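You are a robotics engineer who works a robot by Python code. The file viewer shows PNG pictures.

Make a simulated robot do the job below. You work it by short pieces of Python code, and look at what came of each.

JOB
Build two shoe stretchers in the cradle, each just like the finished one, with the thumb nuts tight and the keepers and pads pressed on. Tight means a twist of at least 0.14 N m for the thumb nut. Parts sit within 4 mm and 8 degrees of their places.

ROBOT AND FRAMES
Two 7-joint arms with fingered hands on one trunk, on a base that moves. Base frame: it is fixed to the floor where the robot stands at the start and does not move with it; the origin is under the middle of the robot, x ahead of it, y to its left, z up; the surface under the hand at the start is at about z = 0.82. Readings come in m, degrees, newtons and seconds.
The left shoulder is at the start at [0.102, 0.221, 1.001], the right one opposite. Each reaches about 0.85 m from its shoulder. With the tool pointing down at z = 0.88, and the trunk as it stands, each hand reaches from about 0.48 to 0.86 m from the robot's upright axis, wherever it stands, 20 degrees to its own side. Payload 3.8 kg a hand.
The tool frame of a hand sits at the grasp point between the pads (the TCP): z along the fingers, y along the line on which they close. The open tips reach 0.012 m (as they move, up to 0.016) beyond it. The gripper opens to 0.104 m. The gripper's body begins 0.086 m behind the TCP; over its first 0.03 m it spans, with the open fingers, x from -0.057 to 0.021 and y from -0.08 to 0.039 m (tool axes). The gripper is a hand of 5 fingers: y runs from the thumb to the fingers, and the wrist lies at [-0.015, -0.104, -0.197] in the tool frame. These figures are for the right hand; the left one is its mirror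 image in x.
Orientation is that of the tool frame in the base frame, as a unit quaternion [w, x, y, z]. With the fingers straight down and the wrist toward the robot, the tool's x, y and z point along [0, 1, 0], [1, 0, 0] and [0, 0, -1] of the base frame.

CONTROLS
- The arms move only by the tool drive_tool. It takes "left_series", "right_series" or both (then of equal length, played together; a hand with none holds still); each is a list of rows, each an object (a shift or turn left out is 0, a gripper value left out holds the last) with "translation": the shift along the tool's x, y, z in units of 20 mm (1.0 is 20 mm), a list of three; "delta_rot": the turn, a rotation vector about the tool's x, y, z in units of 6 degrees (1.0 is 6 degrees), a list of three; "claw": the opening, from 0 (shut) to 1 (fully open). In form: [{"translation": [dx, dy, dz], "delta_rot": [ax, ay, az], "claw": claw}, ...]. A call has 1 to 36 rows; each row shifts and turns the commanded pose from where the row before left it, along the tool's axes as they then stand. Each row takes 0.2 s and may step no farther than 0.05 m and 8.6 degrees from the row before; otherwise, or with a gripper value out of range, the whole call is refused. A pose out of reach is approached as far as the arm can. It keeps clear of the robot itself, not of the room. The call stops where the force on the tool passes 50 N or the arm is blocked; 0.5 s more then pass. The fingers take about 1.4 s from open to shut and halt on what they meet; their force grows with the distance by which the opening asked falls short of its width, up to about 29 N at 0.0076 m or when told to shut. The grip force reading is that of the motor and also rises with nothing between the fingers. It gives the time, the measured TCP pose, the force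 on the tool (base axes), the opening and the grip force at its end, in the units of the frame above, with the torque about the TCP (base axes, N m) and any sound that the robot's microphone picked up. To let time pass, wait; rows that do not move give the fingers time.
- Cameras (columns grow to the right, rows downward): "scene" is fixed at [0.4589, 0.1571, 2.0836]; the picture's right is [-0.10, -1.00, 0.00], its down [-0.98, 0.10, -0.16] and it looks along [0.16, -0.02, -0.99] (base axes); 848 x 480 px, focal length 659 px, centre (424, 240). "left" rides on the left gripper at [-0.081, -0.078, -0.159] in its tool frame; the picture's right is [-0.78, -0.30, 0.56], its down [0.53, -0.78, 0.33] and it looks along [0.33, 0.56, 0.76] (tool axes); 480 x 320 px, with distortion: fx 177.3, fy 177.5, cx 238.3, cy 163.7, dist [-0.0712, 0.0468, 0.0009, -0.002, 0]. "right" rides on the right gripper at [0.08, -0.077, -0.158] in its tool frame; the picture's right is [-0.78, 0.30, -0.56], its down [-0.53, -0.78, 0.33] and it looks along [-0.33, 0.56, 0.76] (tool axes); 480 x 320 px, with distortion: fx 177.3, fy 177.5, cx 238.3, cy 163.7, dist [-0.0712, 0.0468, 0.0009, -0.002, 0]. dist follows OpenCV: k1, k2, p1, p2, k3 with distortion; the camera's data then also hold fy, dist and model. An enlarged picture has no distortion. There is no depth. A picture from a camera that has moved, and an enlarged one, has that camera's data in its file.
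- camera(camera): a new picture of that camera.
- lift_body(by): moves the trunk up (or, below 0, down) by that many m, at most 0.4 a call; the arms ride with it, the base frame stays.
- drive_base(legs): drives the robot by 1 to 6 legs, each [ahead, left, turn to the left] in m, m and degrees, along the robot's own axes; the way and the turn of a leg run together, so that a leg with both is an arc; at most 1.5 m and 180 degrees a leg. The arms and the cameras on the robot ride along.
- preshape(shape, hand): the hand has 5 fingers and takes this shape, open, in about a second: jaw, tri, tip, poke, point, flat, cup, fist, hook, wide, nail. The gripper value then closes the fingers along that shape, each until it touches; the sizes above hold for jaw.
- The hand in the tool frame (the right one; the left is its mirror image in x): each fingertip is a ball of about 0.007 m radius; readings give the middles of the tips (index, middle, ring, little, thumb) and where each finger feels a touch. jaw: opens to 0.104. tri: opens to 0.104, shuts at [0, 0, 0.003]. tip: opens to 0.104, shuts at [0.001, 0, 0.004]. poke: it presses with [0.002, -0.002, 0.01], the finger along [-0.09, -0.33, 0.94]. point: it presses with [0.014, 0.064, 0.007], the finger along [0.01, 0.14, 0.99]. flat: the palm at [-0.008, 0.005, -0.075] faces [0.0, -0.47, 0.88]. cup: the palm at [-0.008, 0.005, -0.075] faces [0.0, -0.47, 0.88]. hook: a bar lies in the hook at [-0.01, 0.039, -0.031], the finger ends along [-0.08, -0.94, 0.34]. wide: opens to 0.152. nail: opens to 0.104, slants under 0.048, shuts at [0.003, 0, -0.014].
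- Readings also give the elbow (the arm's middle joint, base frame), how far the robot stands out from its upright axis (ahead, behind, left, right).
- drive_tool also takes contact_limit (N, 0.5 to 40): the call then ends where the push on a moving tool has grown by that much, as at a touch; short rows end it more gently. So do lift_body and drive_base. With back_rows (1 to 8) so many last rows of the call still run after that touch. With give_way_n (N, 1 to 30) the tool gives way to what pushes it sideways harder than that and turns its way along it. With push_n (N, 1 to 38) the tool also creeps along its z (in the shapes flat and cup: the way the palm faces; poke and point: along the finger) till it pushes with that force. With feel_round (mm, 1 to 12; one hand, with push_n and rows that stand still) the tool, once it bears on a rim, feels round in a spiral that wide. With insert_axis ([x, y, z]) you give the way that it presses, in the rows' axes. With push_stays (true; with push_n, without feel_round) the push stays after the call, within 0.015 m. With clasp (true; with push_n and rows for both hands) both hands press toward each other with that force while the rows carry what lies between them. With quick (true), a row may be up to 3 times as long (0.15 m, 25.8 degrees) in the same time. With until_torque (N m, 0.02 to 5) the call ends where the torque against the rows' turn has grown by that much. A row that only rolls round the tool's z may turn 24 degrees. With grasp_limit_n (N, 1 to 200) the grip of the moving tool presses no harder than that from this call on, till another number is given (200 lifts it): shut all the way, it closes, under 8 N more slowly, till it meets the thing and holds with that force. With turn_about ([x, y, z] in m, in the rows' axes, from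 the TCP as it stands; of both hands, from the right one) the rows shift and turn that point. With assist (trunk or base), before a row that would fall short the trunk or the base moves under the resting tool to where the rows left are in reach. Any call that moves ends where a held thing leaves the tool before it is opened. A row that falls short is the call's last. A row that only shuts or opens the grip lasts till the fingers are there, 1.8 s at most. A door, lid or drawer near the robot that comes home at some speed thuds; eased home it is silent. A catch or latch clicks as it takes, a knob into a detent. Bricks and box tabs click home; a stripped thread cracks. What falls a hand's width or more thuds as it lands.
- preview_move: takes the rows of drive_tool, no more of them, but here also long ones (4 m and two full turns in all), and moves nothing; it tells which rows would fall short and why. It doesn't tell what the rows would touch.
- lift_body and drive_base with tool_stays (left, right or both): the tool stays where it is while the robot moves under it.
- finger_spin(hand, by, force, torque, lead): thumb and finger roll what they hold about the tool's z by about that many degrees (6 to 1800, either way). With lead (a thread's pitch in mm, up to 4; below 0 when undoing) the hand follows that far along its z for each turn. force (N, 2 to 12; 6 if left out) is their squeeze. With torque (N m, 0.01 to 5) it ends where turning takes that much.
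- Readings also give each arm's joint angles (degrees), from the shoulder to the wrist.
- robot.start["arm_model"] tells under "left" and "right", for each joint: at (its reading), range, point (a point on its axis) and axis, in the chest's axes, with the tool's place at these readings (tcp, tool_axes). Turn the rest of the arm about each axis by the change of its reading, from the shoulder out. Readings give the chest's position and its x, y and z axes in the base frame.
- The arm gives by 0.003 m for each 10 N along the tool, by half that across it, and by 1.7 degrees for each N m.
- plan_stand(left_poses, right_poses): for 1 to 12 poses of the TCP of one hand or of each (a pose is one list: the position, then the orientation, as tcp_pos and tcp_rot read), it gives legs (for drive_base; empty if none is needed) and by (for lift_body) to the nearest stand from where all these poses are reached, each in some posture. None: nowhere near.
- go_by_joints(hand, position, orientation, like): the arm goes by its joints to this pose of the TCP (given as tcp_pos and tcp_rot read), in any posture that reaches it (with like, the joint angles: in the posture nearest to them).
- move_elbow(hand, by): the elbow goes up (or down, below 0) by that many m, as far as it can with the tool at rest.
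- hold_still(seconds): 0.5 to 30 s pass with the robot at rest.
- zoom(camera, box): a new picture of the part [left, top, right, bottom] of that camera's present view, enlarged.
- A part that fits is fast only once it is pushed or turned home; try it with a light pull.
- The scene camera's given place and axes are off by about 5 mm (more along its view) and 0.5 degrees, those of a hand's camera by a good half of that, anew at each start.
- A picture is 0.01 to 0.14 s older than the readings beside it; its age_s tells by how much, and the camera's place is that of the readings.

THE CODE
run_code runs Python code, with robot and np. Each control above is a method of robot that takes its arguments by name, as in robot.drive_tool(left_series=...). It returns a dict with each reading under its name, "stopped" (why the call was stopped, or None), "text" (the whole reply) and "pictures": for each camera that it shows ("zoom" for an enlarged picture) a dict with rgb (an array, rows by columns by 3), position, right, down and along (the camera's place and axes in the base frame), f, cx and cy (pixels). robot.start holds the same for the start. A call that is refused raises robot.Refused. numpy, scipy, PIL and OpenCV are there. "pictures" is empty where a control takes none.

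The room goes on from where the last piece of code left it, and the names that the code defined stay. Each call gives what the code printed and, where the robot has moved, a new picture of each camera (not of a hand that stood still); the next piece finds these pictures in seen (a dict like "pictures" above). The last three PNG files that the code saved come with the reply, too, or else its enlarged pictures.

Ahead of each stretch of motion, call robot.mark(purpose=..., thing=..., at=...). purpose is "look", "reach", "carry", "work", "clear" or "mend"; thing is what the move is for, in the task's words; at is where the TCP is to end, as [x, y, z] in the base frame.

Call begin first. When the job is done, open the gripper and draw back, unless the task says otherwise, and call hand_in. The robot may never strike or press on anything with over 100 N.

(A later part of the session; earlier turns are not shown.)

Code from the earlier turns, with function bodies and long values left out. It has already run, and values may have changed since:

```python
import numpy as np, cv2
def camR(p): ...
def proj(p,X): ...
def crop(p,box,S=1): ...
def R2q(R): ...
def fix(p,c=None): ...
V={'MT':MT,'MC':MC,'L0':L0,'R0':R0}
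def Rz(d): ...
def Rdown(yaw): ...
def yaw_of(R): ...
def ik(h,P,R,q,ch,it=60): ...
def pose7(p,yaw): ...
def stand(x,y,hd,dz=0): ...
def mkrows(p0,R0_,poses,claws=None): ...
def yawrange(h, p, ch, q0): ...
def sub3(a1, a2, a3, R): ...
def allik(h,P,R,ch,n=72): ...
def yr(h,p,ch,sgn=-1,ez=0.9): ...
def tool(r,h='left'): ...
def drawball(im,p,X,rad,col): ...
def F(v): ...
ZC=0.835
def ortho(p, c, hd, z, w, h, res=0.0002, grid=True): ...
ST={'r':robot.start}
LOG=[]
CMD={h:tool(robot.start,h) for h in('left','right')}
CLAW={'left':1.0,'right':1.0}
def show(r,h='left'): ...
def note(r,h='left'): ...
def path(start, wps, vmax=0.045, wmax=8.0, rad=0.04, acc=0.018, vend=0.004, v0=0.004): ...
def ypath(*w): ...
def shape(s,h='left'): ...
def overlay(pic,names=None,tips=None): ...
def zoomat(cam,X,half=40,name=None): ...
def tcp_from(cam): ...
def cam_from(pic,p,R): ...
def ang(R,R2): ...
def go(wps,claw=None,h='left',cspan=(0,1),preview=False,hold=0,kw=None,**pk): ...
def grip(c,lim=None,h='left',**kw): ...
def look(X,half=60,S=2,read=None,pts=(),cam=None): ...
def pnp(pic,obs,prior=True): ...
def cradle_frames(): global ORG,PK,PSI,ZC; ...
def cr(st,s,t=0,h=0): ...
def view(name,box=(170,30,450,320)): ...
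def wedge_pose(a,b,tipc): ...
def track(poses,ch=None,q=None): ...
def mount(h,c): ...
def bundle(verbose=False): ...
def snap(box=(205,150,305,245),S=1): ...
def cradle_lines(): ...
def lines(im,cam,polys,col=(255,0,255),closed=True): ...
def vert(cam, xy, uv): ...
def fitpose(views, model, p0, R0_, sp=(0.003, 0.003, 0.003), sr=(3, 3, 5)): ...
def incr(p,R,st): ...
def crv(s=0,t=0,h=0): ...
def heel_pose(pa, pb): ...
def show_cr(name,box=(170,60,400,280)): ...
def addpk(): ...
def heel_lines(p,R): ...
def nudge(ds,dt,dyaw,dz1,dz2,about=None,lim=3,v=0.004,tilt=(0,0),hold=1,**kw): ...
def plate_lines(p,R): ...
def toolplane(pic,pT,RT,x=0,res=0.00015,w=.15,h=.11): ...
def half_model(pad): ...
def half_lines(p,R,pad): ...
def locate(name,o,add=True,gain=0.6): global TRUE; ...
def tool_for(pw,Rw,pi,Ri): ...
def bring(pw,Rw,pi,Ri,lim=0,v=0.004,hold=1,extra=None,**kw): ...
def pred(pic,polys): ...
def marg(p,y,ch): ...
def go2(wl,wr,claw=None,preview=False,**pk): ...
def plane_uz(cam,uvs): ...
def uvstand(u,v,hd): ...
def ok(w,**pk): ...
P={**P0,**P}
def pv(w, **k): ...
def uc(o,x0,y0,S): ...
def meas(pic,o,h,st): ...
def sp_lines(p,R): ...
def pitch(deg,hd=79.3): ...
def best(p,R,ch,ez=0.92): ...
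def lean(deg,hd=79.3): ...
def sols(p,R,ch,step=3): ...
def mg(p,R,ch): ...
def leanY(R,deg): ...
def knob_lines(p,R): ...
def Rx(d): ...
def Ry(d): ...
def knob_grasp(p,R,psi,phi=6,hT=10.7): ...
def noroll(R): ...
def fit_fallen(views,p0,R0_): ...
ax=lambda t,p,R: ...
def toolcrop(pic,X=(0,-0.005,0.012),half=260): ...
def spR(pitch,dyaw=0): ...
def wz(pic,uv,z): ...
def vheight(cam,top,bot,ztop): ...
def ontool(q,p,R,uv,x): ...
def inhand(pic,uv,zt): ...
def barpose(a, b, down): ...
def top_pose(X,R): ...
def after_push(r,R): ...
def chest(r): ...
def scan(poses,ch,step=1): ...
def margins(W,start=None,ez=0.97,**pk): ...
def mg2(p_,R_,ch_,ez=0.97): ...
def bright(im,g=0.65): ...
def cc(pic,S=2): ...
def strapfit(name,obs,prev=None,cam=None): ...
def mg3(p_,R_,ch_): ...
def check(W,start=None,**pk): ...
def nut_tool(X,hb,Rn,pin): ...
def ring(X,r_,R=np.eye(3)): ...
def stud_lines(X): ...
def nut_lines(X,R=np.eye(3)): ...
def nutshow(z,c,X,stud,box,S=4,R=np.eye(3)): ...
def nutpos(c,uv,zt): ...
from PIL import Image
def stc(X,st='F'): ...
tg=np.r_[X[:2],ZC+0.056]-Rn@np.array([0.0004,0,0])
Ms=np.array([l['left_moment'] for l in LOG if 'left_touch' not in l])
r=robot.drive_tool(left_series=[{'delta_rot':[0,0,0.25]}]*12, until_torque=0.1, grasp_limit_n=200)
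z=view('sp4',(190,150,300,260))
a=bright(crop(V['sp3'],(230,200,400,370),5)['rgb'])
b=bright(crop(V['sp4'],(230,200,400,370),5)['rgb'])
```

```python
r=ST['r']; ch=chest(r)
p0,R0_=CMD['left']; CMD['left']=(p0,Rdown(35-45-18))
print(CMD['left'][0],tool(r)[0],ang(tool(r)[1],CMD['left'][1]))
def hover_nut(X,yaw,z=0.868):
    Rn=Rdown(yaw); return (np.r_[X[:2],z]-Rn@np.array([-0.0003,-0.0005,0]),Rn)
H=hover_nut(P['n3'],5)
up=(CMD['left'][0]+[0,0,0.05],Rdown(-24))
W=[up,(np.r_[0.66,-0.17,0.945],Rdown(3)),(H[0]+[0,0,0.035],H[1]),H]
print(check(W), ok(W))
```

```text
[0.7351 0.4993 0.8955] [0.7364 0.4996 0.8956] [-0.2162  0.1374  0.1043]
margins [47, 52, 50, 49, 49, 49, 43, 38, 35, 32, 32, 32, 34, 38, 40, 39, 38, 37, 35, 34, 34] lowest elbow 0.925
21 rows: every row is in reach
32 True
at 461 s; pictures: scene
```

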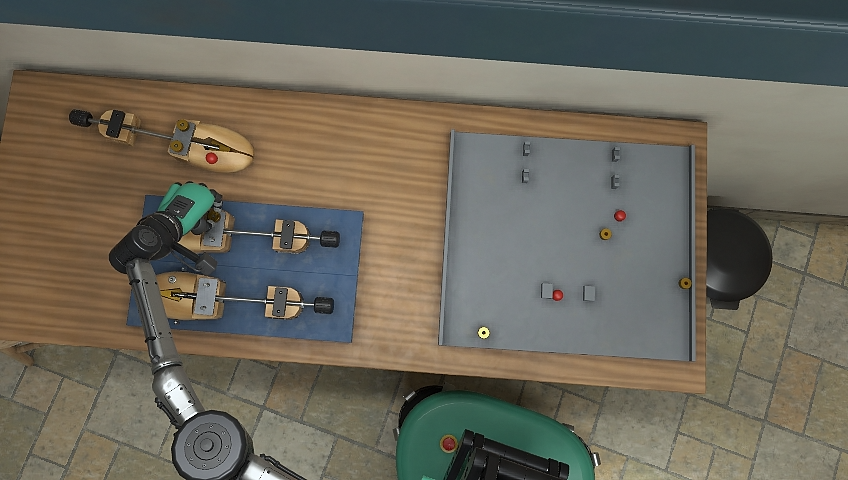

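```python
robot.mark(purpose='clear', thing='thumb nut', at=list(map(float,up[0])))
r=grip(0.31,lim=8)
if 'left_touch' not in r:
    robot.mark(purpose='reach', thing='thumb nut', at=list(map(float,H[0])))
    r=go(W)
    z=view('n3h',(170,70,380,290))
    Image.fromarray(overlay(dict(z,rgb=bright(z['rgb'])),None,tips=r)).save('a.png')
    print(proj(fix(z),P['n3']))
```

```text
t=462.9 stop=None p=[0.7354 0.4992 0.8964] yaw=-28.25 tilt=0.41 F=[0.5, -1.1, -0.4] M=[0.01, 0.0, -0.01] w=0.0337 g=0.1
   q | [60.4, 88.1, -71.2, 47.1, 133.4, -53.9, -59.6] | elbow | [0.3521, 0.4402, 1.1624] | left_mean force: [-0.39, -1.05, -0.47] | right_mean force: [-0.16, -0.1, -0.02] | left joints allow a turn about the tool's z of: [10.0, -150.0] | stops so far: 1
   tips [[-0.0001, 0.0242, 0.0036], [0.0087, -0.0043, -0.048], [0.0005, -0.024, 0.0023]]
t=467.6 stop=None p=[ 0.6308 -0.2264  0.8741] yaw=4.78 tilt=0.70 F=[0.3, -0.7, 0.3] M=[0.01, 0.0, 0.02] w=0.0337 g=0.1
   q | [72.4, 11.1, -73.8, 72.3, 27.8, -90.2, 86.2] | elbow | [0.4554, 0.1032, 1.0652] | left joints allow a turn about the tool's z of: [130.0, -50.0] | stops so far: 1
   rows 21 err mm [-1.4945  0.5558  6.1   ] deg [-0.5843  0.38   -0.218 ]
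[478.7332 760.0218]
at 468 s; pictures: scene, left, a.png
```

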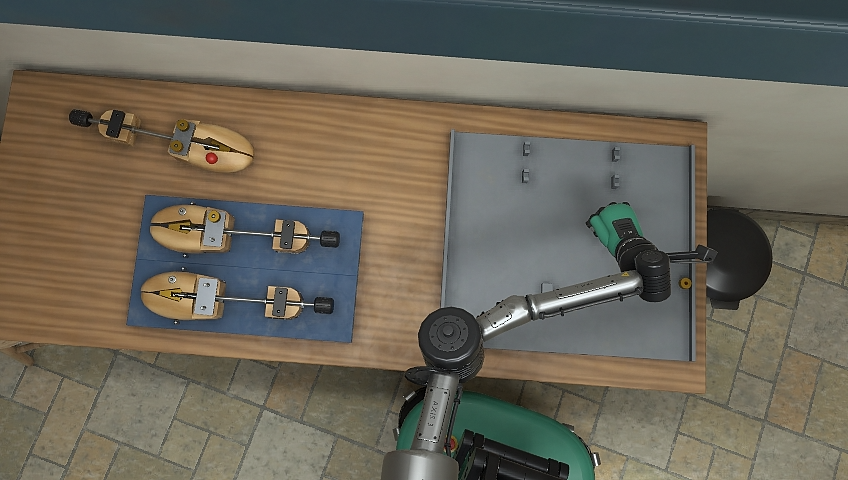

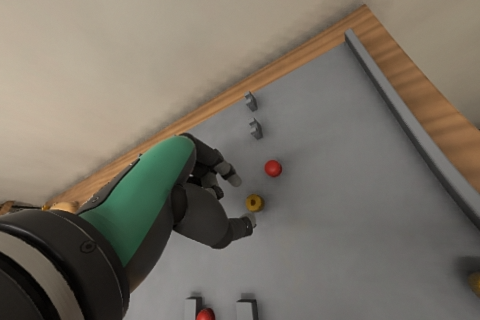

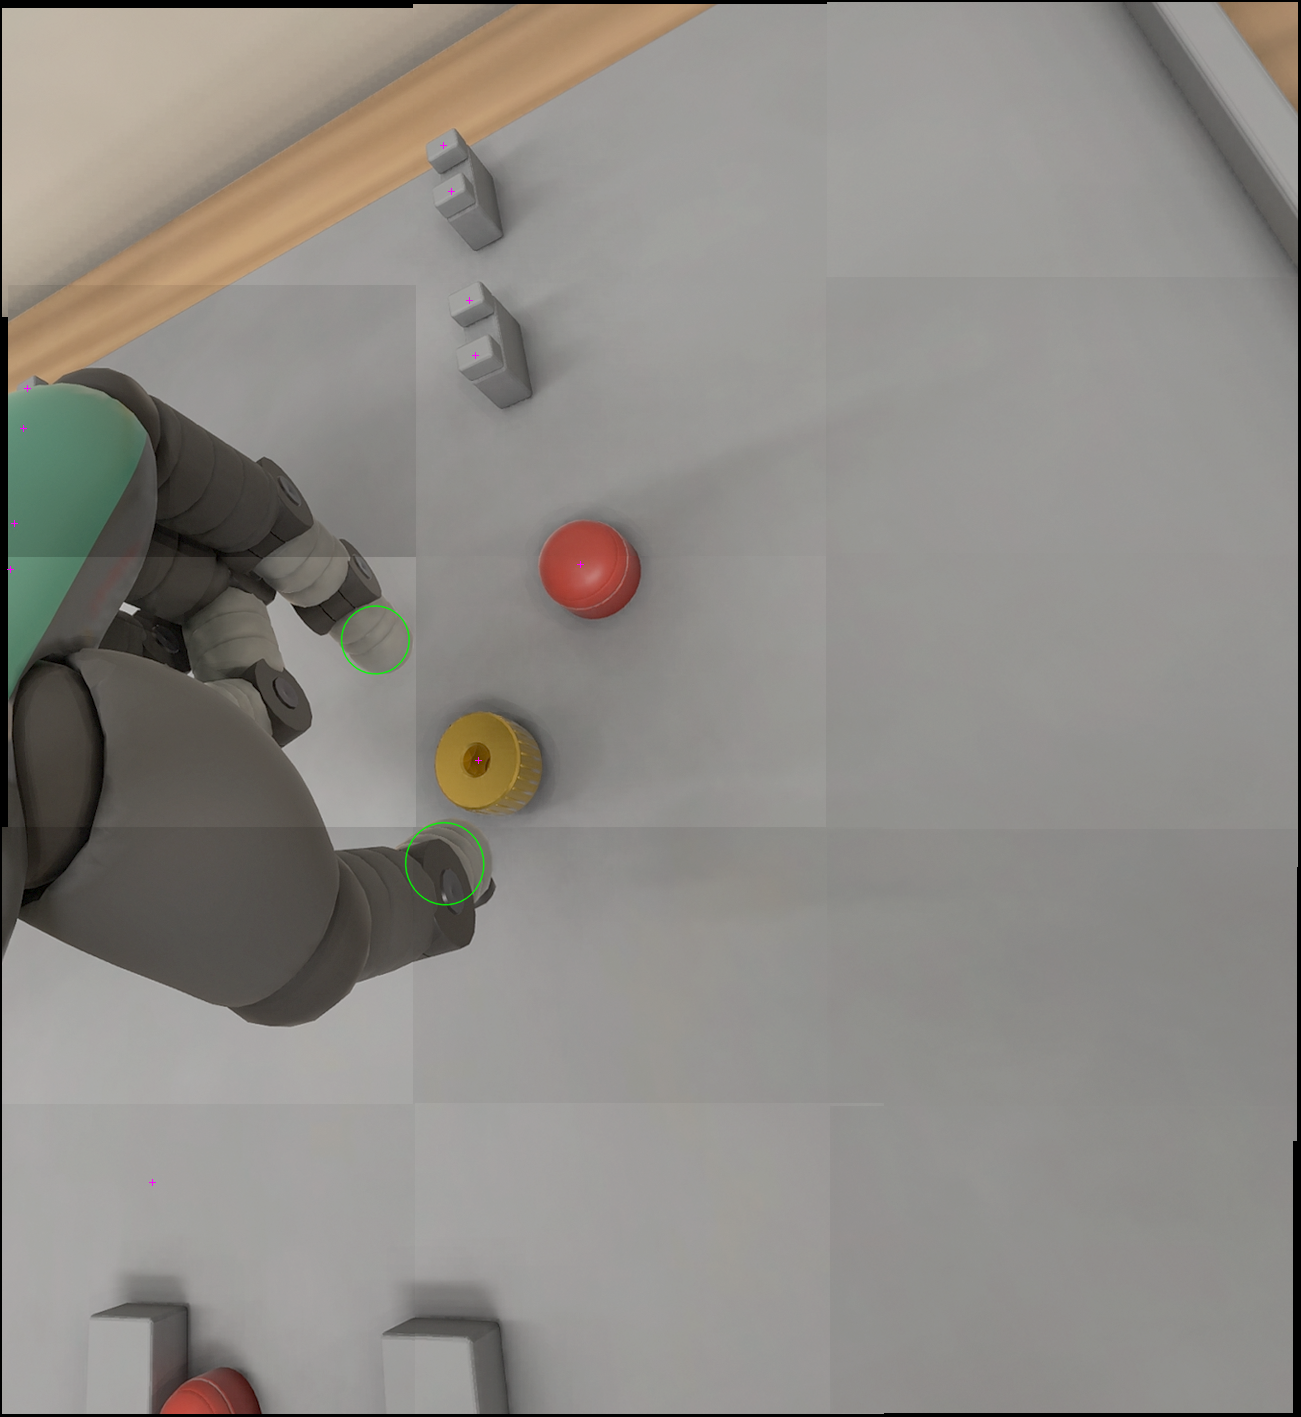

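```python
def near(name,uvs,tol=15,excl=('n2','nFr')):
    q=fix(V[name]); o={}
    for uv in uvs:
        best=min((np.linalg.norm(proj(q,P[n])-uv),n) for n in P if n not in excl and ((P[n]-q['position'])@camR(q).T)[2]>0.02)
        if best[0]<tol: o[best[1]]=uv
        else: print('no match',uv,best)
    print(o); return o
c=locate('n3h',near('n3h',[(442,147),(451,191),(468,301),(475,356),(476,760)]),add=False,gain=0.9)
def rayz(c,uv,z):
    d=camR(c).T@np.array([(uv[0]-c['cx'])/c['f'],(uv[1]-c['cy'])/c['f'],1]); return c['position']+d*(z-c['position'][2])/d[2]
X=rayz(c,(476,760),0.844); print(X,P['n3'])
Image.fromarray(np.hstack([nutshow(V['n3h'],c,X,[],(410,690,570,850),S=5),bright(crop(V['n3h'],(510,490,670,650),5)['rgb'])])).save('a.png')
C_n3h=c
```

```text
{'spfb1': (442, 147), 'spfb2': (451, 191), 'spfa1': (468, 301), 'spfa2': (475, 356), 'n3': (476, 760)}
pnp res [0.7, -0.7, -1.0, 1.1, 0.3, -0.0, -0.7, -0.4, 0.6, 0.1] d [ 0.3924 -0.0687 -0.3157] [ 0.0011 -0.0016 -0.0527]
  vision tcp [ 0.6305 -0.2272  0.8734] yaw 4.98 minus cmd [-1.7915 -0.2647  5.4475] [-0.4765  0.3096 -0.0138] minus reading [-0.297  -0.8205 -0.6525]
[ 0.6319 -0.2272  0.844 ] [ 0.6318 -0.2273  0.844 ]
at 468 s; pictures: a.png
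```

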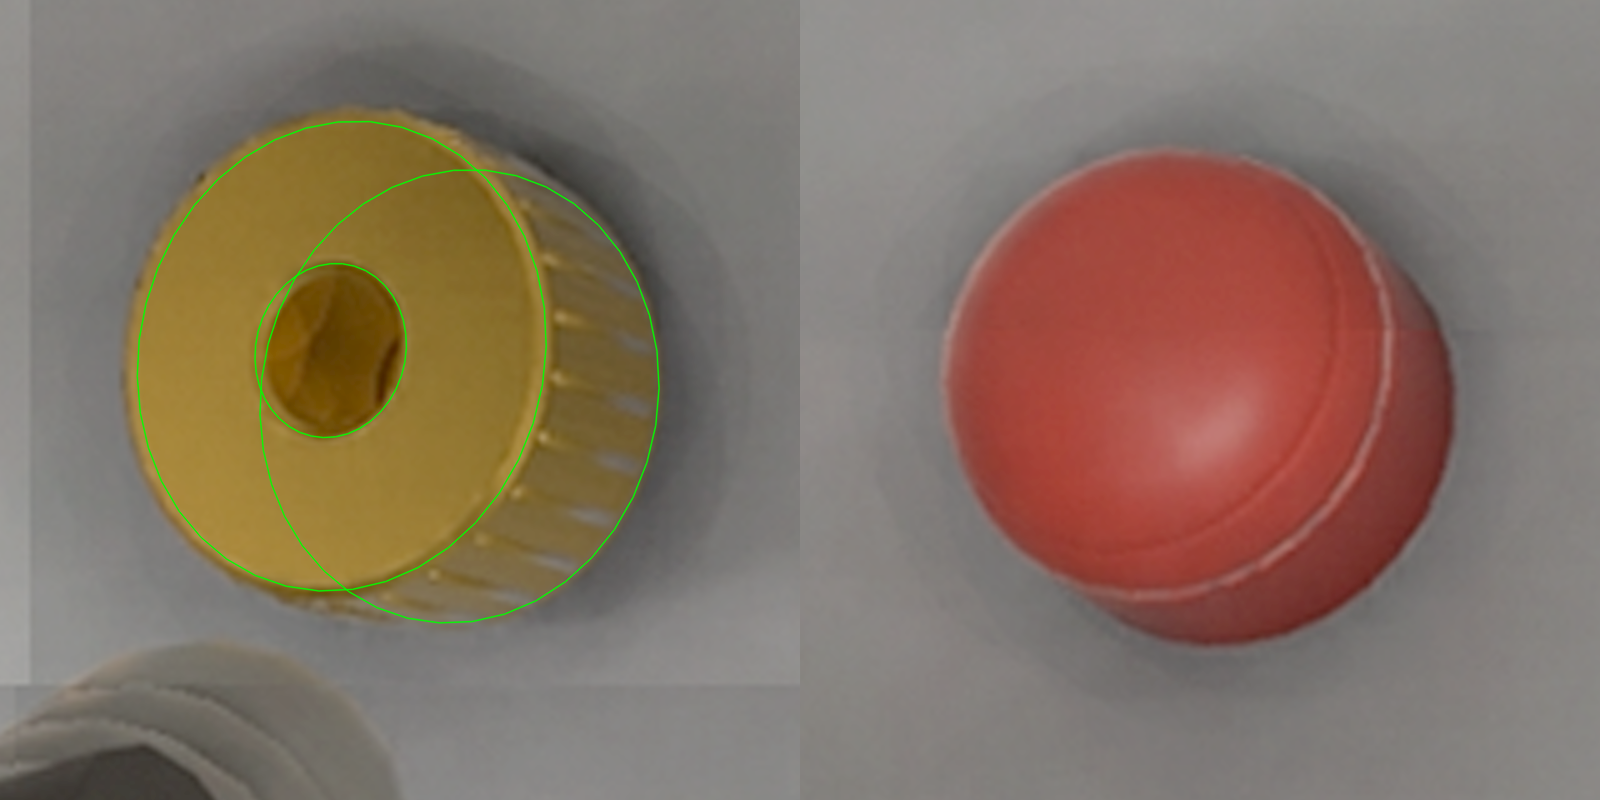

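```python
def pick_nut(X,yaw,z=0.8428,off=(-0.0003,-0.0005)):
    Rn=Rdown(yaw); tg=np.r_[X[:2],z]-Rn@np.array([off[0],off[1],0])
    robot.mark(purpose='reach', thing='thumb nut', at=list(map(float,tg)))
    r=go([(tg,Rn)],kw=dict(contact_limit=4),vmax=0.012)
    if r['stopped']: return r
    r=robot.drive_tool(left_series=[{'claw':0.0},{},{}],grasp_limit_n=8); CLAW['left']=0; note(r); print(r['left_fingertips'][0],r['left_fingertips'][4])
    return r
r=pick_nut(X,5)
z=view('n3g',(170,70,380,290))
q=fix(z)
Image.fromarray(bright(crop(z,(320,620,560,860),5)['rgb'])).save('a.png')
```

```text
t=469.2 stop=None p=[ 0.6321 -0.2277  0.844 ] yaw=4.94 tilt=0.16 F=[0.2, 0.2, 0.5] M=[0.0, 0.01, -0.01] w=0.0337 g=0.0
   q | [70.2, 10.3, -75.1, 69.7, 25.5, -87.3, 87.0] | elbow | [0.4475, 0.0983, 1.0544] | left joints allow a turn about the tool's z of: [120.0, -40.0] | stops so far: 1
   rows 3 err mm [-0.2749 -0.8743  1.2   ] deg [ 0.0071 -0.1619 -0.0561]
t=471.1 stop=None p=[ 0.6321 -0.2275  0.8441] yaw=4.94 tilt=0.16 F=[-0.2, -0.2, -0.4] M=[0.0, -0.02, 0.01] w=0.016 g=3.9
   q | [70.2, 10.3, -75.0, 69.7, 25.6, -87.3, 87.0] | elbow | [0.4507, 0.0984, 1.056] | left_mean force: [-0.13, 0.1, -0.05] | left_touch: [[-0.0023, 0.0083, 0.0038], -, -, -, [-0.0019, -0.0133, 0.0034]] | right_mean force: [-0.09, -0.12, -0.08] | left joints allow a turn about the tool's z of: [120.0, -40.0] | stops so far: 1
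[0.0, 0.0131, 0.0043] [0.0, -0.0186, 0.0031]
at 471 s; pictures: scene, left, a.png
```

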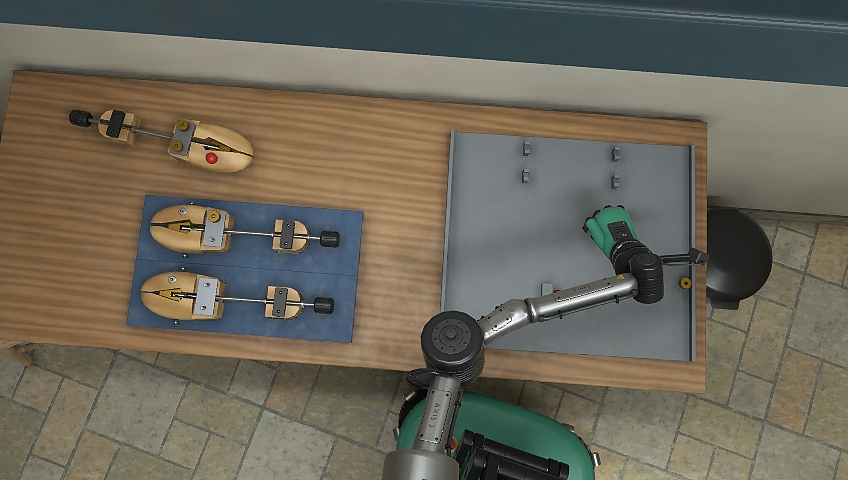

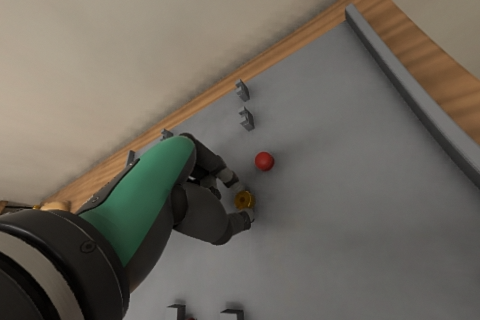

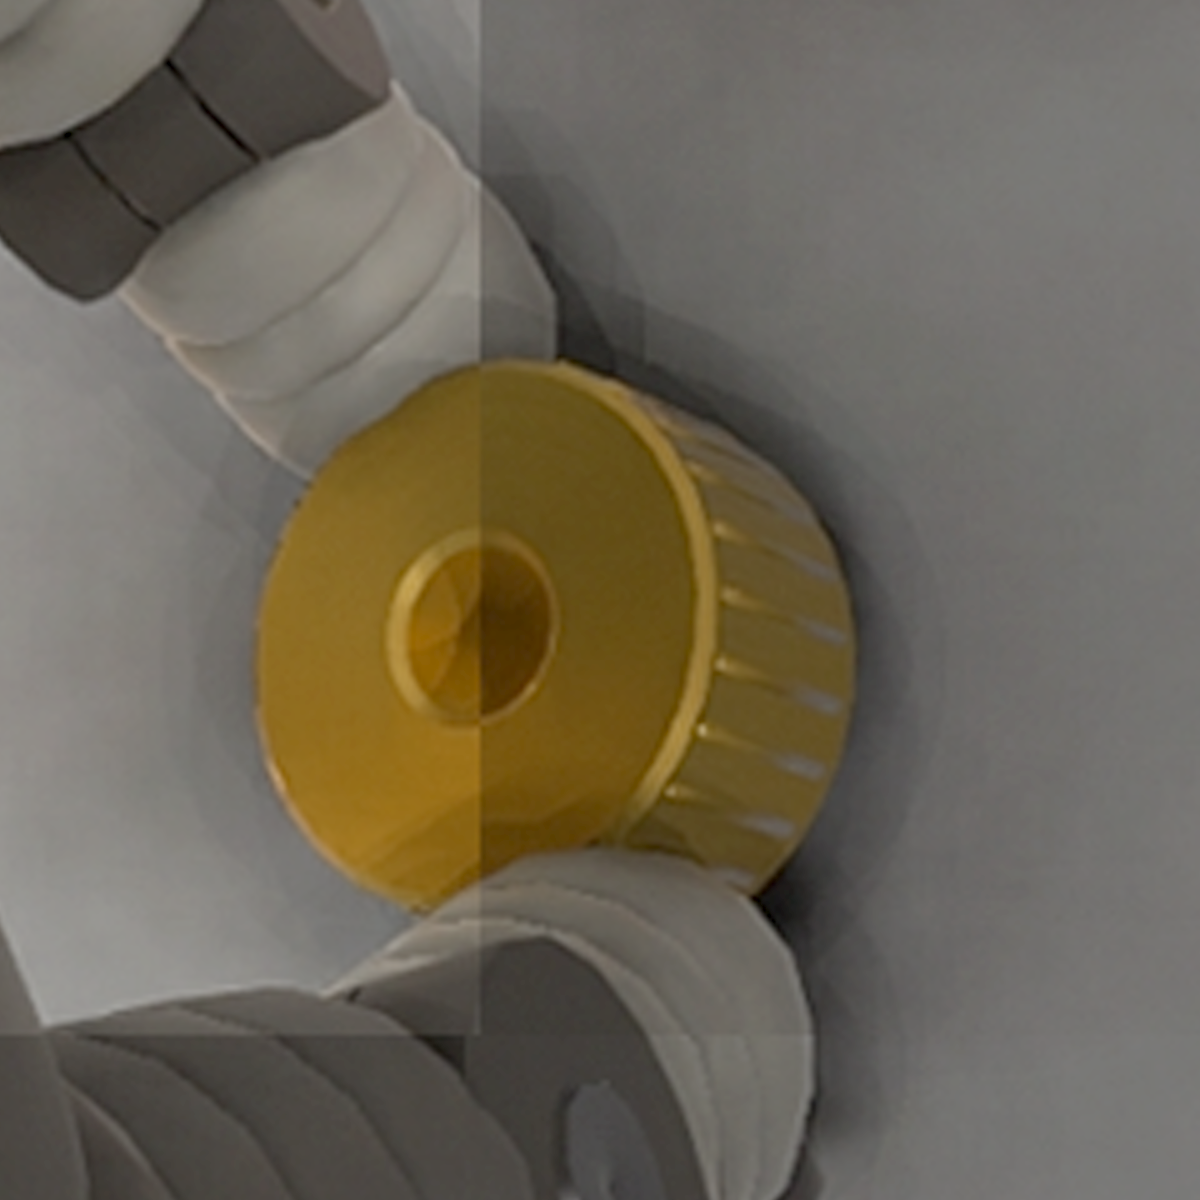

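```python
z=V['n3g']; q=fix(z)
uvh=(320+472/5,620+627/5)
X2=rayz(q,uvh,0.844); p_,R_=tcp_from(q); print(X2,R_.T@(X2-p_))
Image.fromarray(overlay(dict(z,rgb=bright(z['rgb'])),None,tips=r)).save('a.png')
for l in LOG:
    if 360<l['clock']<376: print(l['clock'],l['left_gripper_width'],l['left_grasp_force'],l.get('left_touch'),l['left_fingertips'][0],l['left_fingertips'][4])
```

```text
[ 0.6305 -0.2271  0.844 ] [-0.0016 -0.0016  0.0006]
360.3 0.0401 0.0 None [-0.0008, 0.0264, -0.0144] [-0.0008, -0.0284, -0.0156]
361.2 0.0998 0.0 None [-0.0003, 0.0553, 0.0026] [-0.0005, -0.0591, 0.0018]
365.2 0.0349 0.1 None [-0.0004, 0.0225, 0.0031] [-0.0004, -0.0242, 0.0029]
366.5 0.035 0.0 None [-0.0004, 0.0225, 0.0031] [-0.0002, -0.0247, 0.0033]
368.6 0.0198 7.8 [[-0.0007, 0.01, 0.0031], None, None, None, [0.0008, -0.01, 0.0025]] [0.0009, 0.0146, 0.0035] [-0.0005, -0.0161, 0.0019]
373.2 0.0198 8.3 [[-0.0011, 0.0102, 0.003], None, None, None, [0.0002, -0.0099, 0.0013]] [0.0009, 0.0146, 0.0035] [-0.0005, -0.0161, 0.0019]
375.2 0.0206 8.0 [[-0.0016, 0.0099, 0.0028], None, None, None, [-0.0003, -0.0102, 0.0024]] [0.0009, 0.0146, 0.0035] [0.0001, -0.0148, 0.002]
at 471 s; pictures: a.png
```

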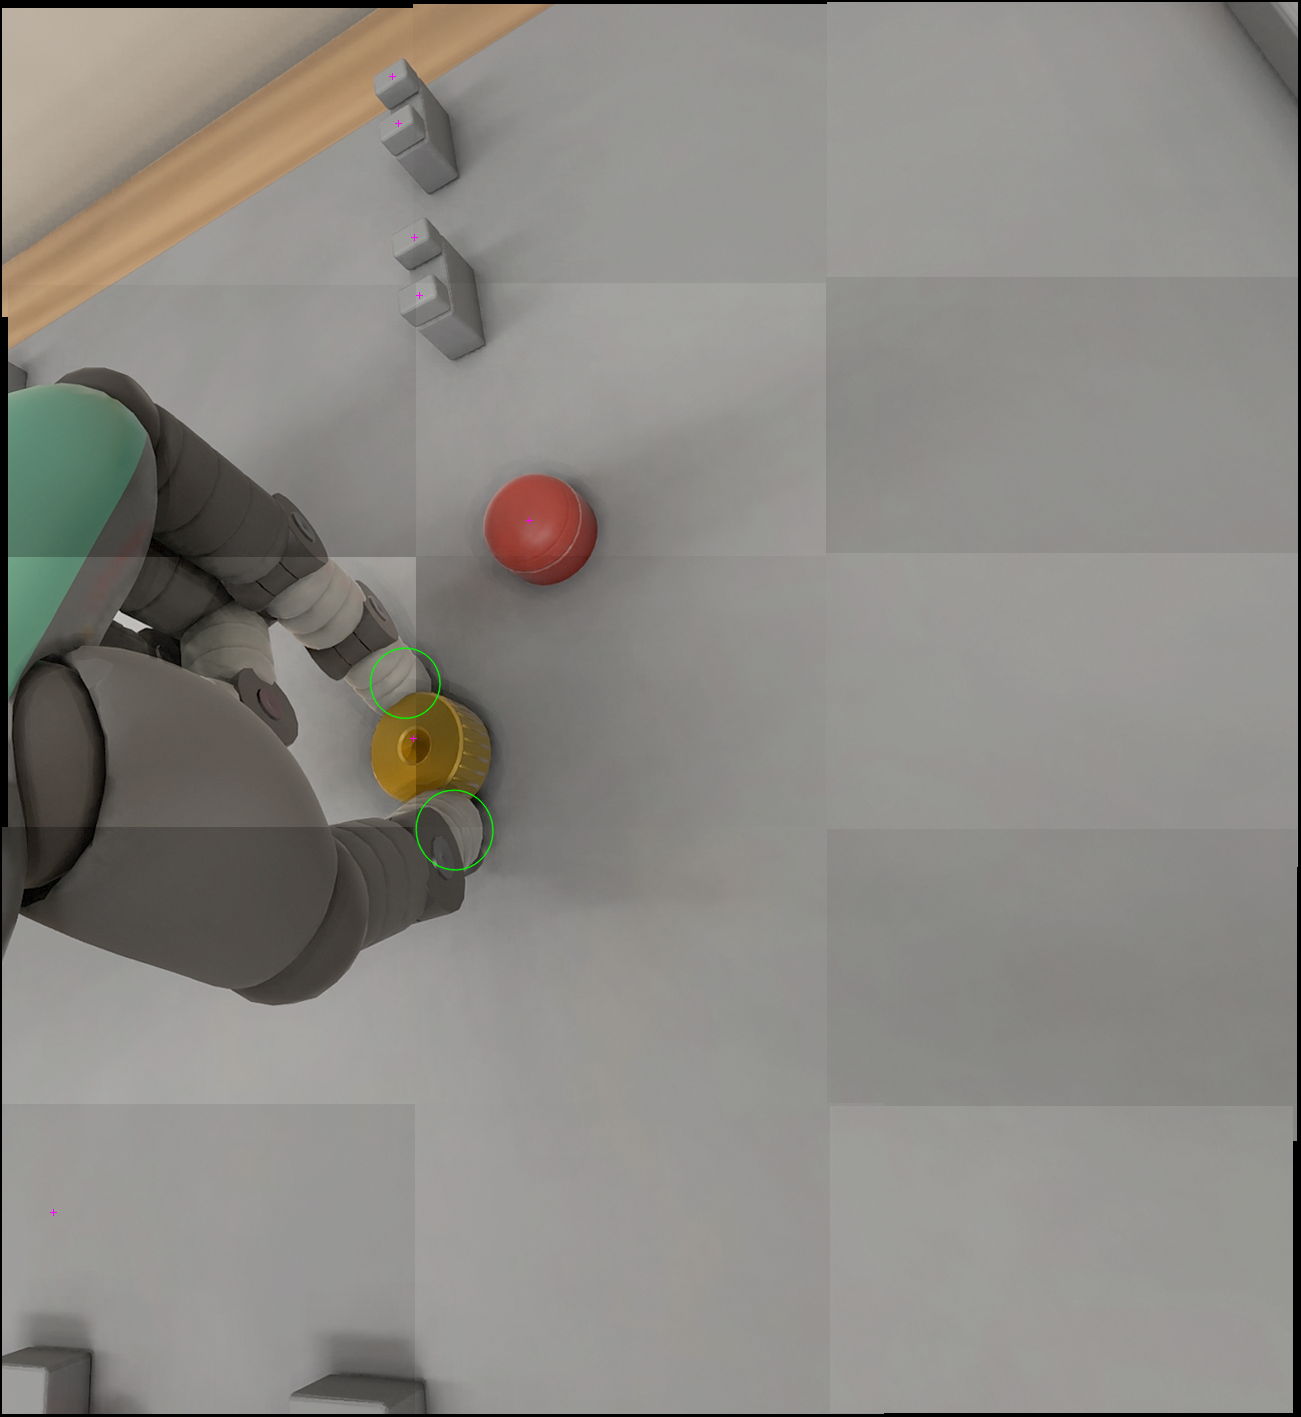

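```python
r=robot.drive_tool(left_series=[{'claw':0.0},{},{}],grasp_limit_n=10); note(r); print(r['left_fingertips'][0],r['left_fingertips'][4])
z=view('n3g2',(190,150,300,260))
Image.fromarray(bright(crop(z,(190,150,430,390),5)['rgb'])).save('a.png')
```

```text
t=471.9 stop=None p=[ 0.6321 -0.2275  0.8441] yaw=4.94 tilt=0.16 F=[0.0, 0.7, 0.4] M=[0.02, 0.02, 0.06] w=0.0164 g=5.1
   q | [70.2, 10.3, -75.1, 69.7, 25.6, -87.3, 87.0] | elbow | [0.4507, 0.0984, 1.056] | left_mean force: [0.14, 0.13, 0.1] | left_touch: [[-0.0021, 0.008, 0.0041], -, -, -, [-0.0026, -0.0126, 0.0028]] | right_mean force: [0.02, 0.03, 0.02] | left joints allow a turn about the tool's z of: [120.0, -40.0] | stops so far: 1
[-0.0019, 0.0128, 0.0039] [0.0005, -0.0178, 0.0027]
at 472 s; pictures: scene, a.png
```

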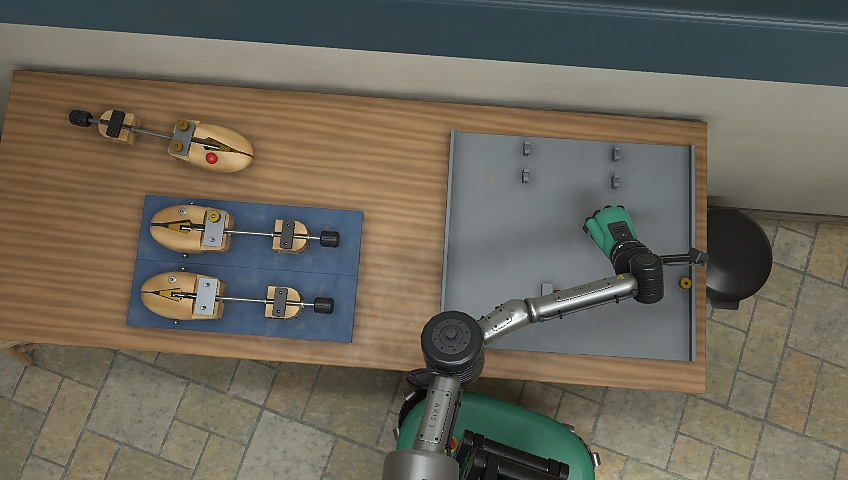

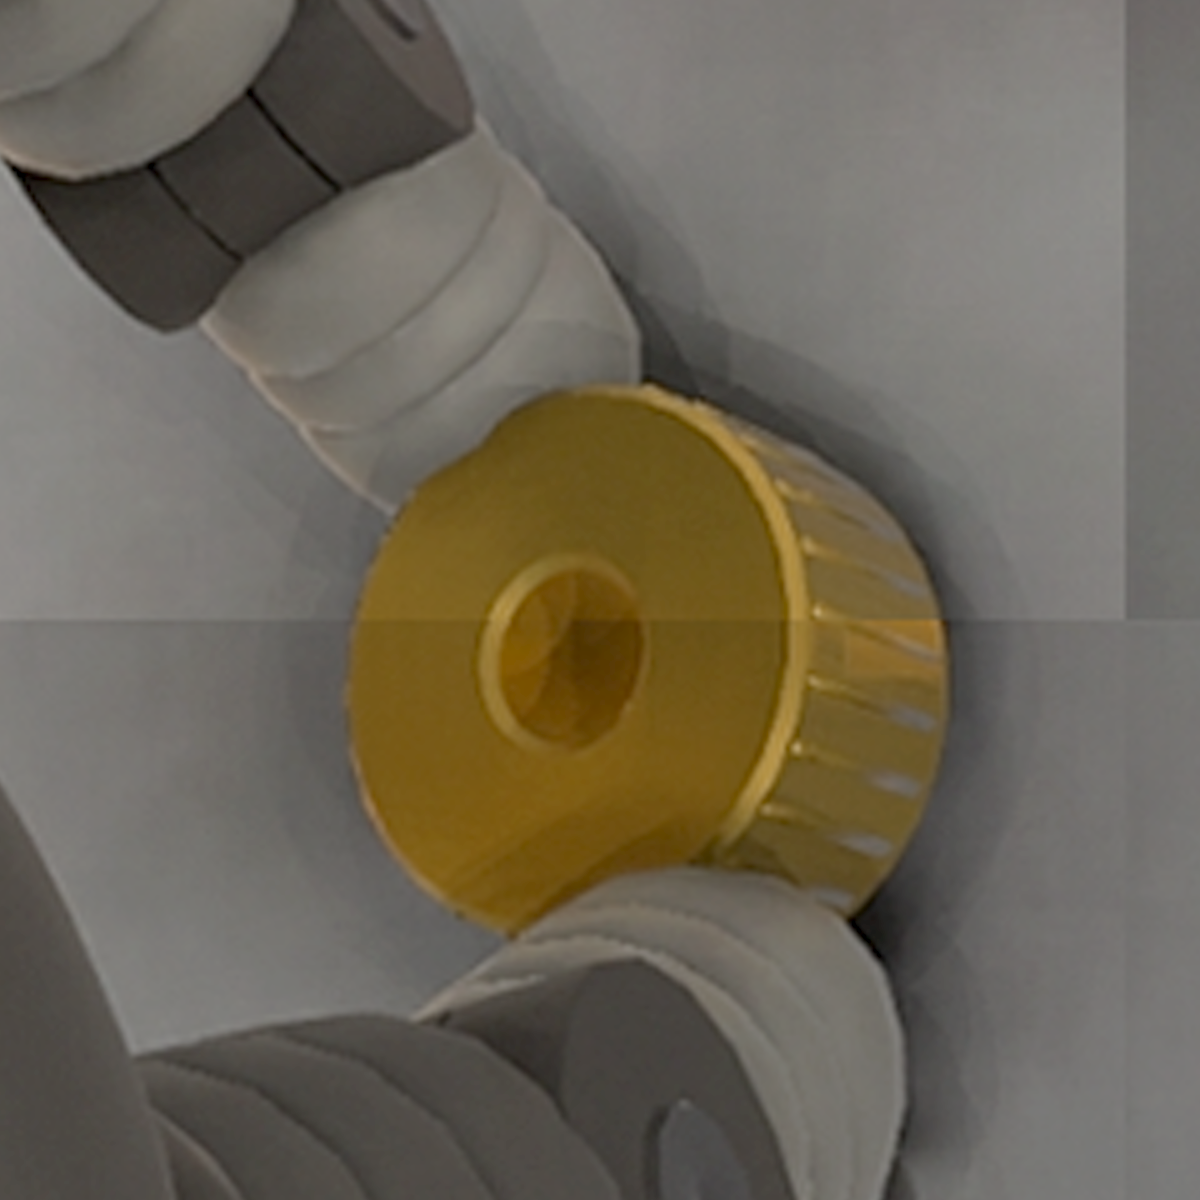

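```python
z=V['n3g2']; q=fix(z)
X2=rayz(q,(190+563/5,150+654/5),0.844); p_,R_=tcp_from(q); print(R_.T@(X2-p_))
pin=np.array([-0.0016,-0.0016,-0.0003])
def carry_nut(stud,yaw=60,mid=None,hb=65,dry=False):
    Rn=Rdown(yaw); T=nut_tool(P[stud],hb,Rn,pin); p0,R0_=CMD['left']; y0=yaw_of(R0_)
    W=[(p0+[0,0,0.05],R0_)]+(mid or [])+[(T+[0,-0.05,0.03],Rdown(yaw-3)),(T,Rn)]
    if check(W)>10 and ok(W) and not dry:
        robot.mark(purpose='carry', thing='thumb nut', at=list(map(float,nut_tool(P[stud],45,Rn,pin))))
        return go(W,vmax=0.04,acc=0.014)
r=carry_nut('sFl',60,mid=[(np.array([0.66,-0.15,0.945]),Rdown(9))])
if r:
    z=view('n3p',(170,70,380,290))
    Image.fromarray(overlay(dict(z,rgb=bright(z['rgb'])),None,tips=r)).save('a.png')
```

```text
[-0.002  -0.0013  0.0006]
margins [34, 34, 37, 35, 34, 33, 32, 30, 29, 29, 28, 30, 31, 32, 34, 37, 41, 43, 45, 46, 47] lowest elbow 0.924
21 rows: every row is in reach
t=477.0 stop=None p=[0.6941 0.5099 0.9222] yaw=59.73 tilt=0.32 F=[-0.1, 0.7, -0.5] M=[0.02, 0.05, 0.03] w=0.0156 g=4.2
   q | [54.1, 100.0, -64.6, 85.9, 59.7, -66.4, 84.3] | elbow | [0.3121, 0.4588, 1.2022] | left_touch: [[-0.0016, 0.0081, 0.0039], -, -, -, [-0.002, -0.0118, 0.0034]] | left joints allow a turn about the tool's z of: [120.0, -80.0] | stops so far: 1
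   rows 23 err mm [1.0348 1.5361 1.9698] deg [-0.1621  0.2808 -0.2689]
at 477 s; pictures: scene, left, a.png
```

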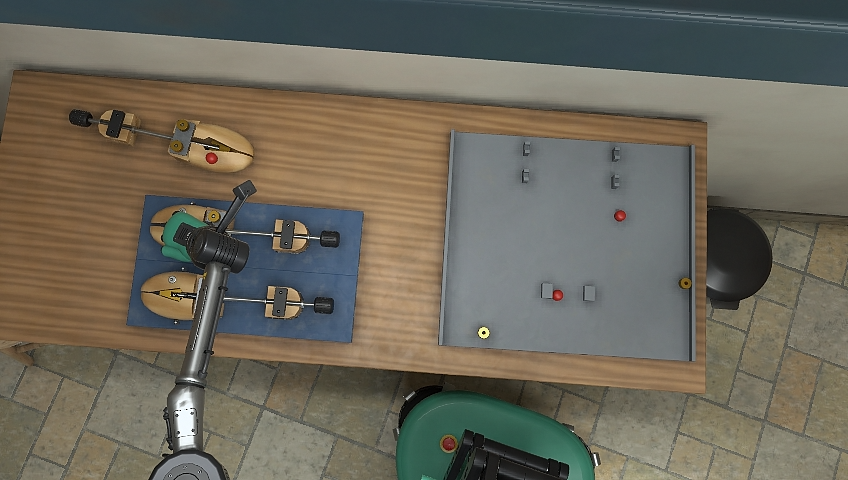

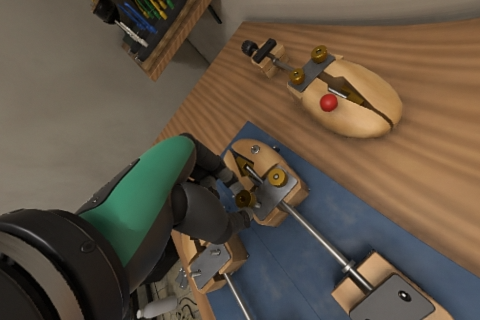

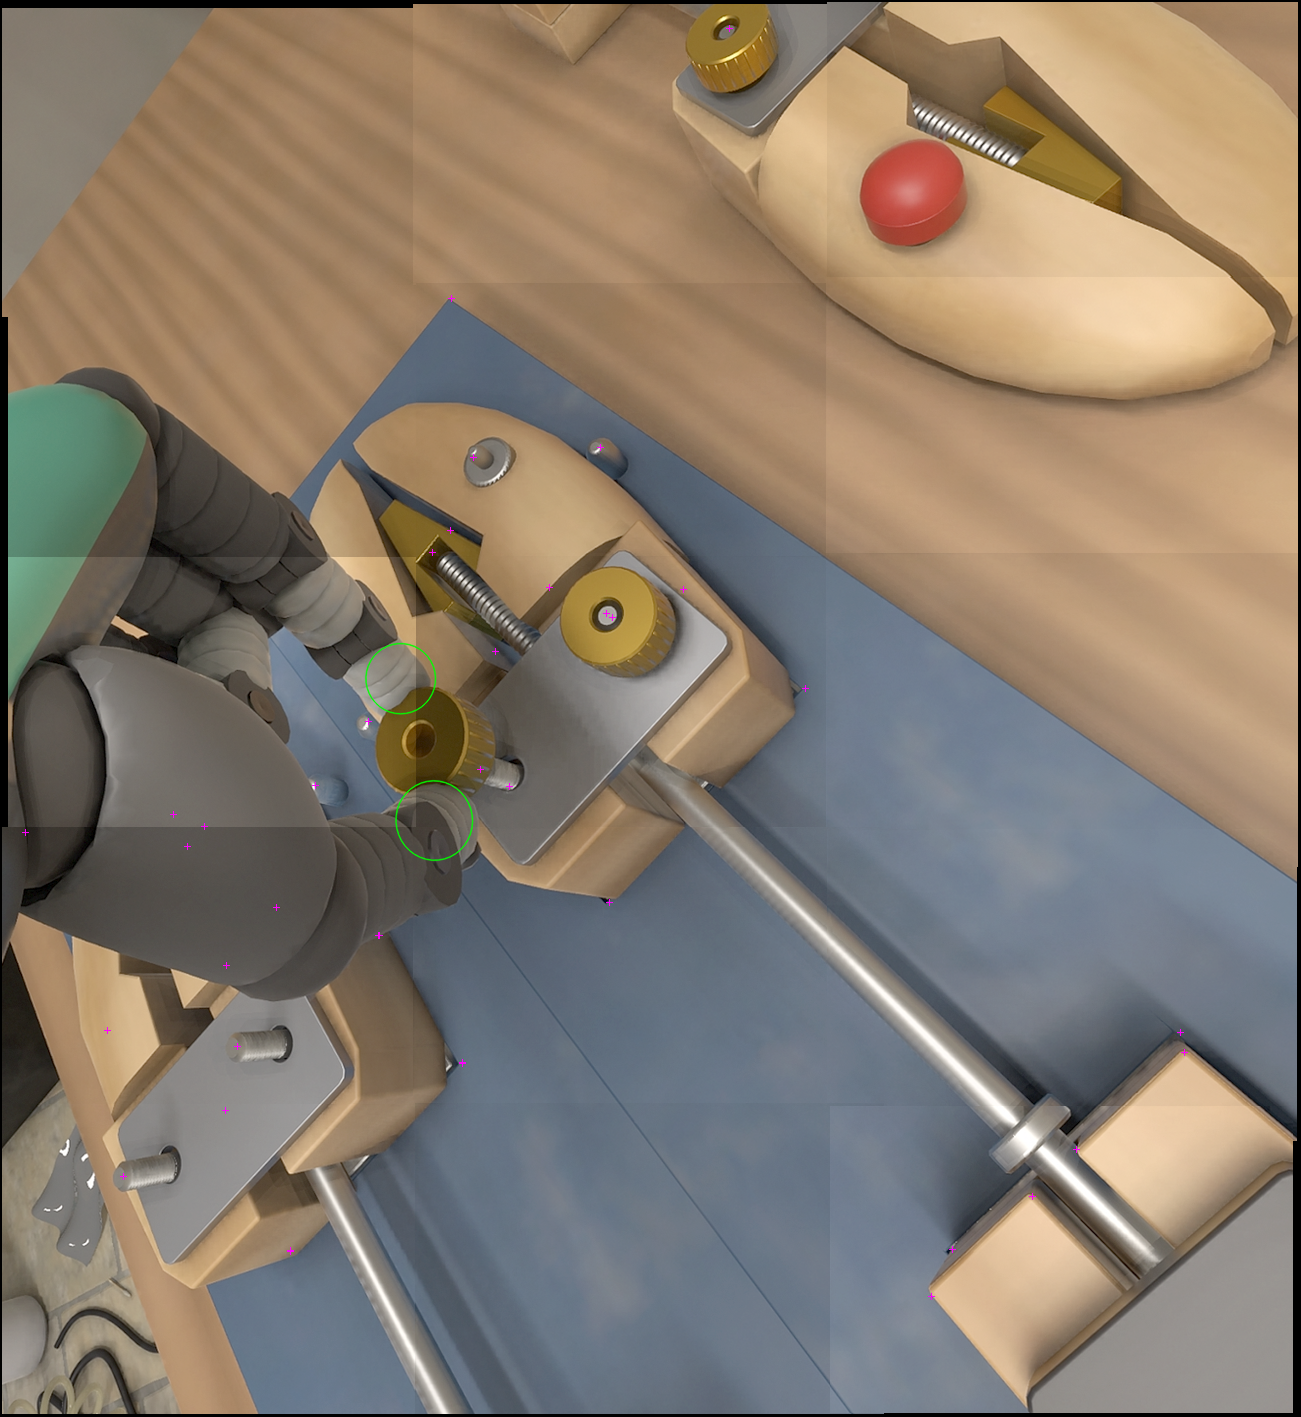

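```python
o={'cFL':(449,299),'post0':(597,448),'post1':(364,724),'sNr':(233,1048),'sNl':(121,1178),'mn2':(726,28),'nFr':(606,614),'hF_fl':(929,1292),'hF_fr':(1183,1047)}
q=fix(V['n3p'])
for n in list(o): print(n,np.round(proj(q,P[n]),1),o[n])
o={n:uv for n,uv in o.items() if np.linalg.norm(proj(q,P[n])-uv)<12 and not n.startswith('hF')}
c=locate('n3p',o,add=False,gain=0)
Xn,xt=nutpos(c,(419,740),-0.0003); print(Xn,stc(Xn),xt,'offset to stud',(P['sFl']-Xn)[:2]*1000)
Image.fromarray(nutshow(V['n3p'],c,Xn,['sFl'],(350,660,560,850),S=6)).save('a.png')
```

```text
cFL [451.6 298.1] (449, 299)
post0 [600.7 447.7] (597, 448)
post1 [368.4 721.8] (364, 724)
sNr [ 237.4 1047. ] (233, 1048)
sNl [ 123.9 1176.9] (121, 1178)
mn2 [729.2  28.3] (726, 28)
nFr [606.3 613.4] (606, 614)
hF_fl [ 931.4 1296.7] (929, 1292)
hF_fr [1184.4 1052.5] (1183, 1047)
pnp res [-0.1, -0.6, 0.8, 0.0, 1.5, -1.5, 0.9, 0.3, -0.7, 0.5, 0.1, 0.6, -3.1, 0.0] d [ 0.4758 -0.0888  0.2294] [0.0096 0.0721 0.0148]
  vision tcp [0.6939 0.5088 0.9214] yaw 59.67 minus cmd [0.8396 0.3941 1.2154] [ 0.0533  0.286  -0.3319] minus reading [-0.1952 -1.1419 -0.7544]
[0.696  0.5057 0.9217] [-0.3 19.1 82.2] [-0.0034 -0.0016 -0.0003] offset to stud [-2.3454  0.4884]
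at 477 s; pictures: a.png
```

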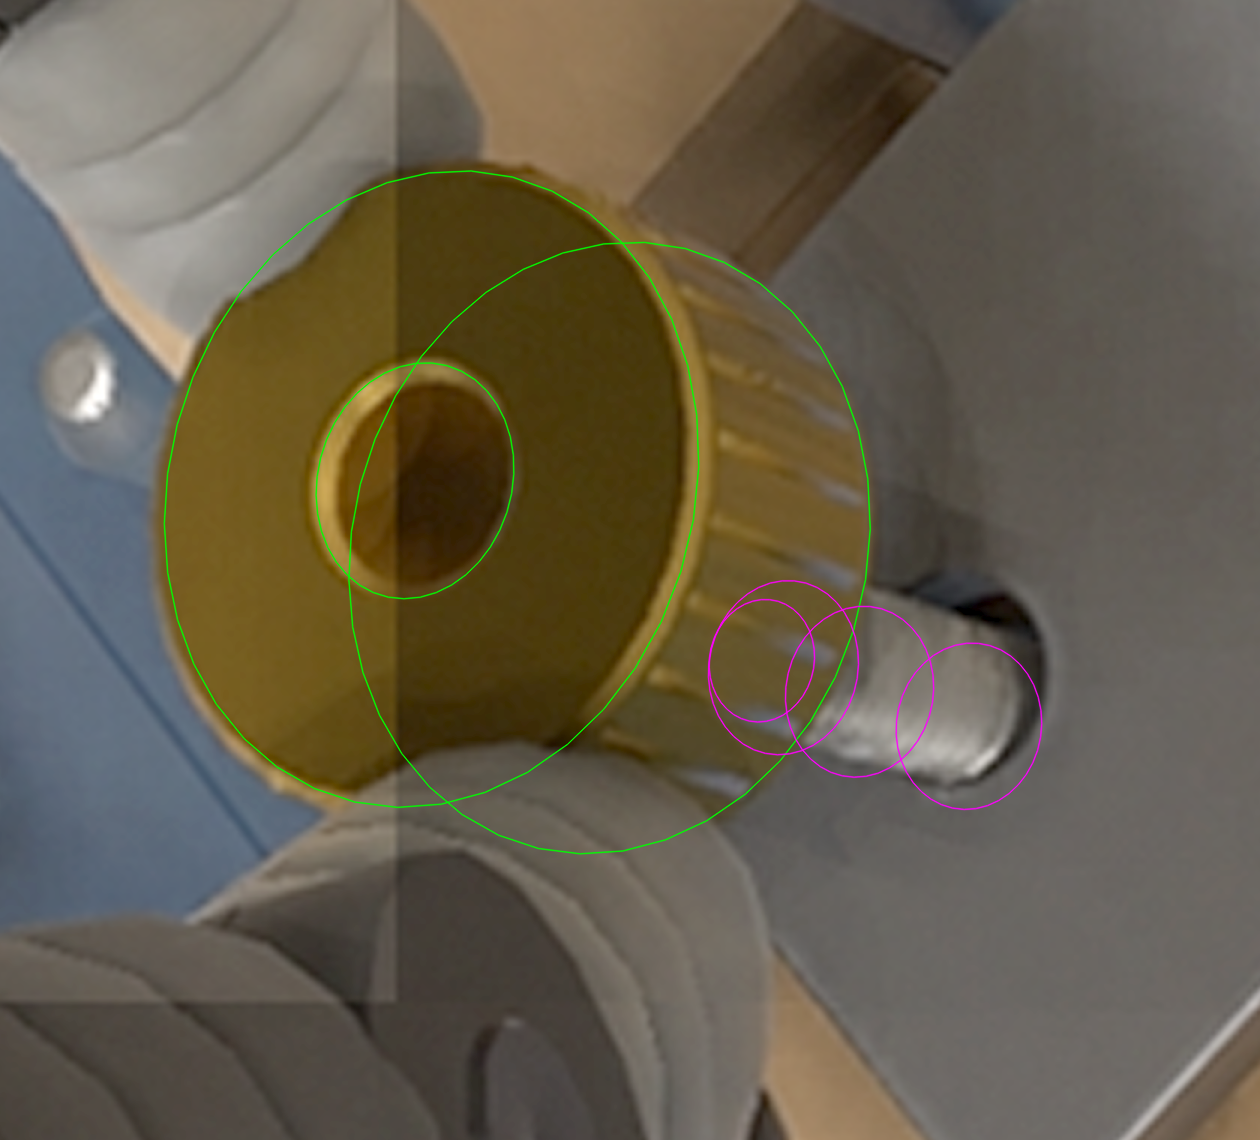

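```python
P['sFl']=np.array([0.6940,0.5075,0.8965]); P['sFr']=np.r_[P['nFr'][:2],0.8965]
def drop_nut(stud,Xn,hb=43.5):
    p0,R0_=CMD['left']; d=np.r_[(P[stud]-Xn)[:2],0]
    hb0=(Xn[2]-0.016-ZC)*1000
    W=[(p0+d+[0,0,(60-hb0)/1000],R0_),(p0+d+[0,0,(hb-hb0)/1000],R0_)]
    return go(W,kw=dict(contact_limit=2.5),vmax=0.004,rad=0.002)
Xn2=Xn+Rdown(60)@np.array([0.0002,0.0002,0.0004])
r=drop_nut('sFl',Xn2)
z=view('n3q',(170,70,380,290))
Image.fromarray(bright(crop(z,(320,620,560,860),5)['rgb'])).save('a.png')
```

```text
t=479.0 stop=stopped in row 6 (left hand): the force on the tool changed by as much as was asked; the commanded pose now lies on the row's line, as far along as the tool got p=[0.691  0.5097 0.9021] yaw=59.73 tilt=0.26 F=[0.0, -0.3, 0.2] M=[0.0, -0.01, 0.01] w=0.0153 g=4.6
   q | [52.7, 99.3, -66.3, 85.3, 59.0, -63.8, 86.4] | elbow | [0.3163, 0.4583, 1.2026] | left_touch: [[-0.0017, 0.0086, 0.0045], -, -, -, [-0.0013, -0.0119, 0.0026]] | left joints allow a turn about the tool's z of: [50.0, -80.0] | stops so far: 1 | stopped in row 6 (left hand): the force on the tool changed by as much as was asked; the commanded pose now lies on the row's line, as far along as the tool got
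   rows 6 err mm [-0.1421 -0.2009  4.1719] deg [-0.0514  0.2511 -0.2689]
at 479 s; pictures: scene, left, a.png
```

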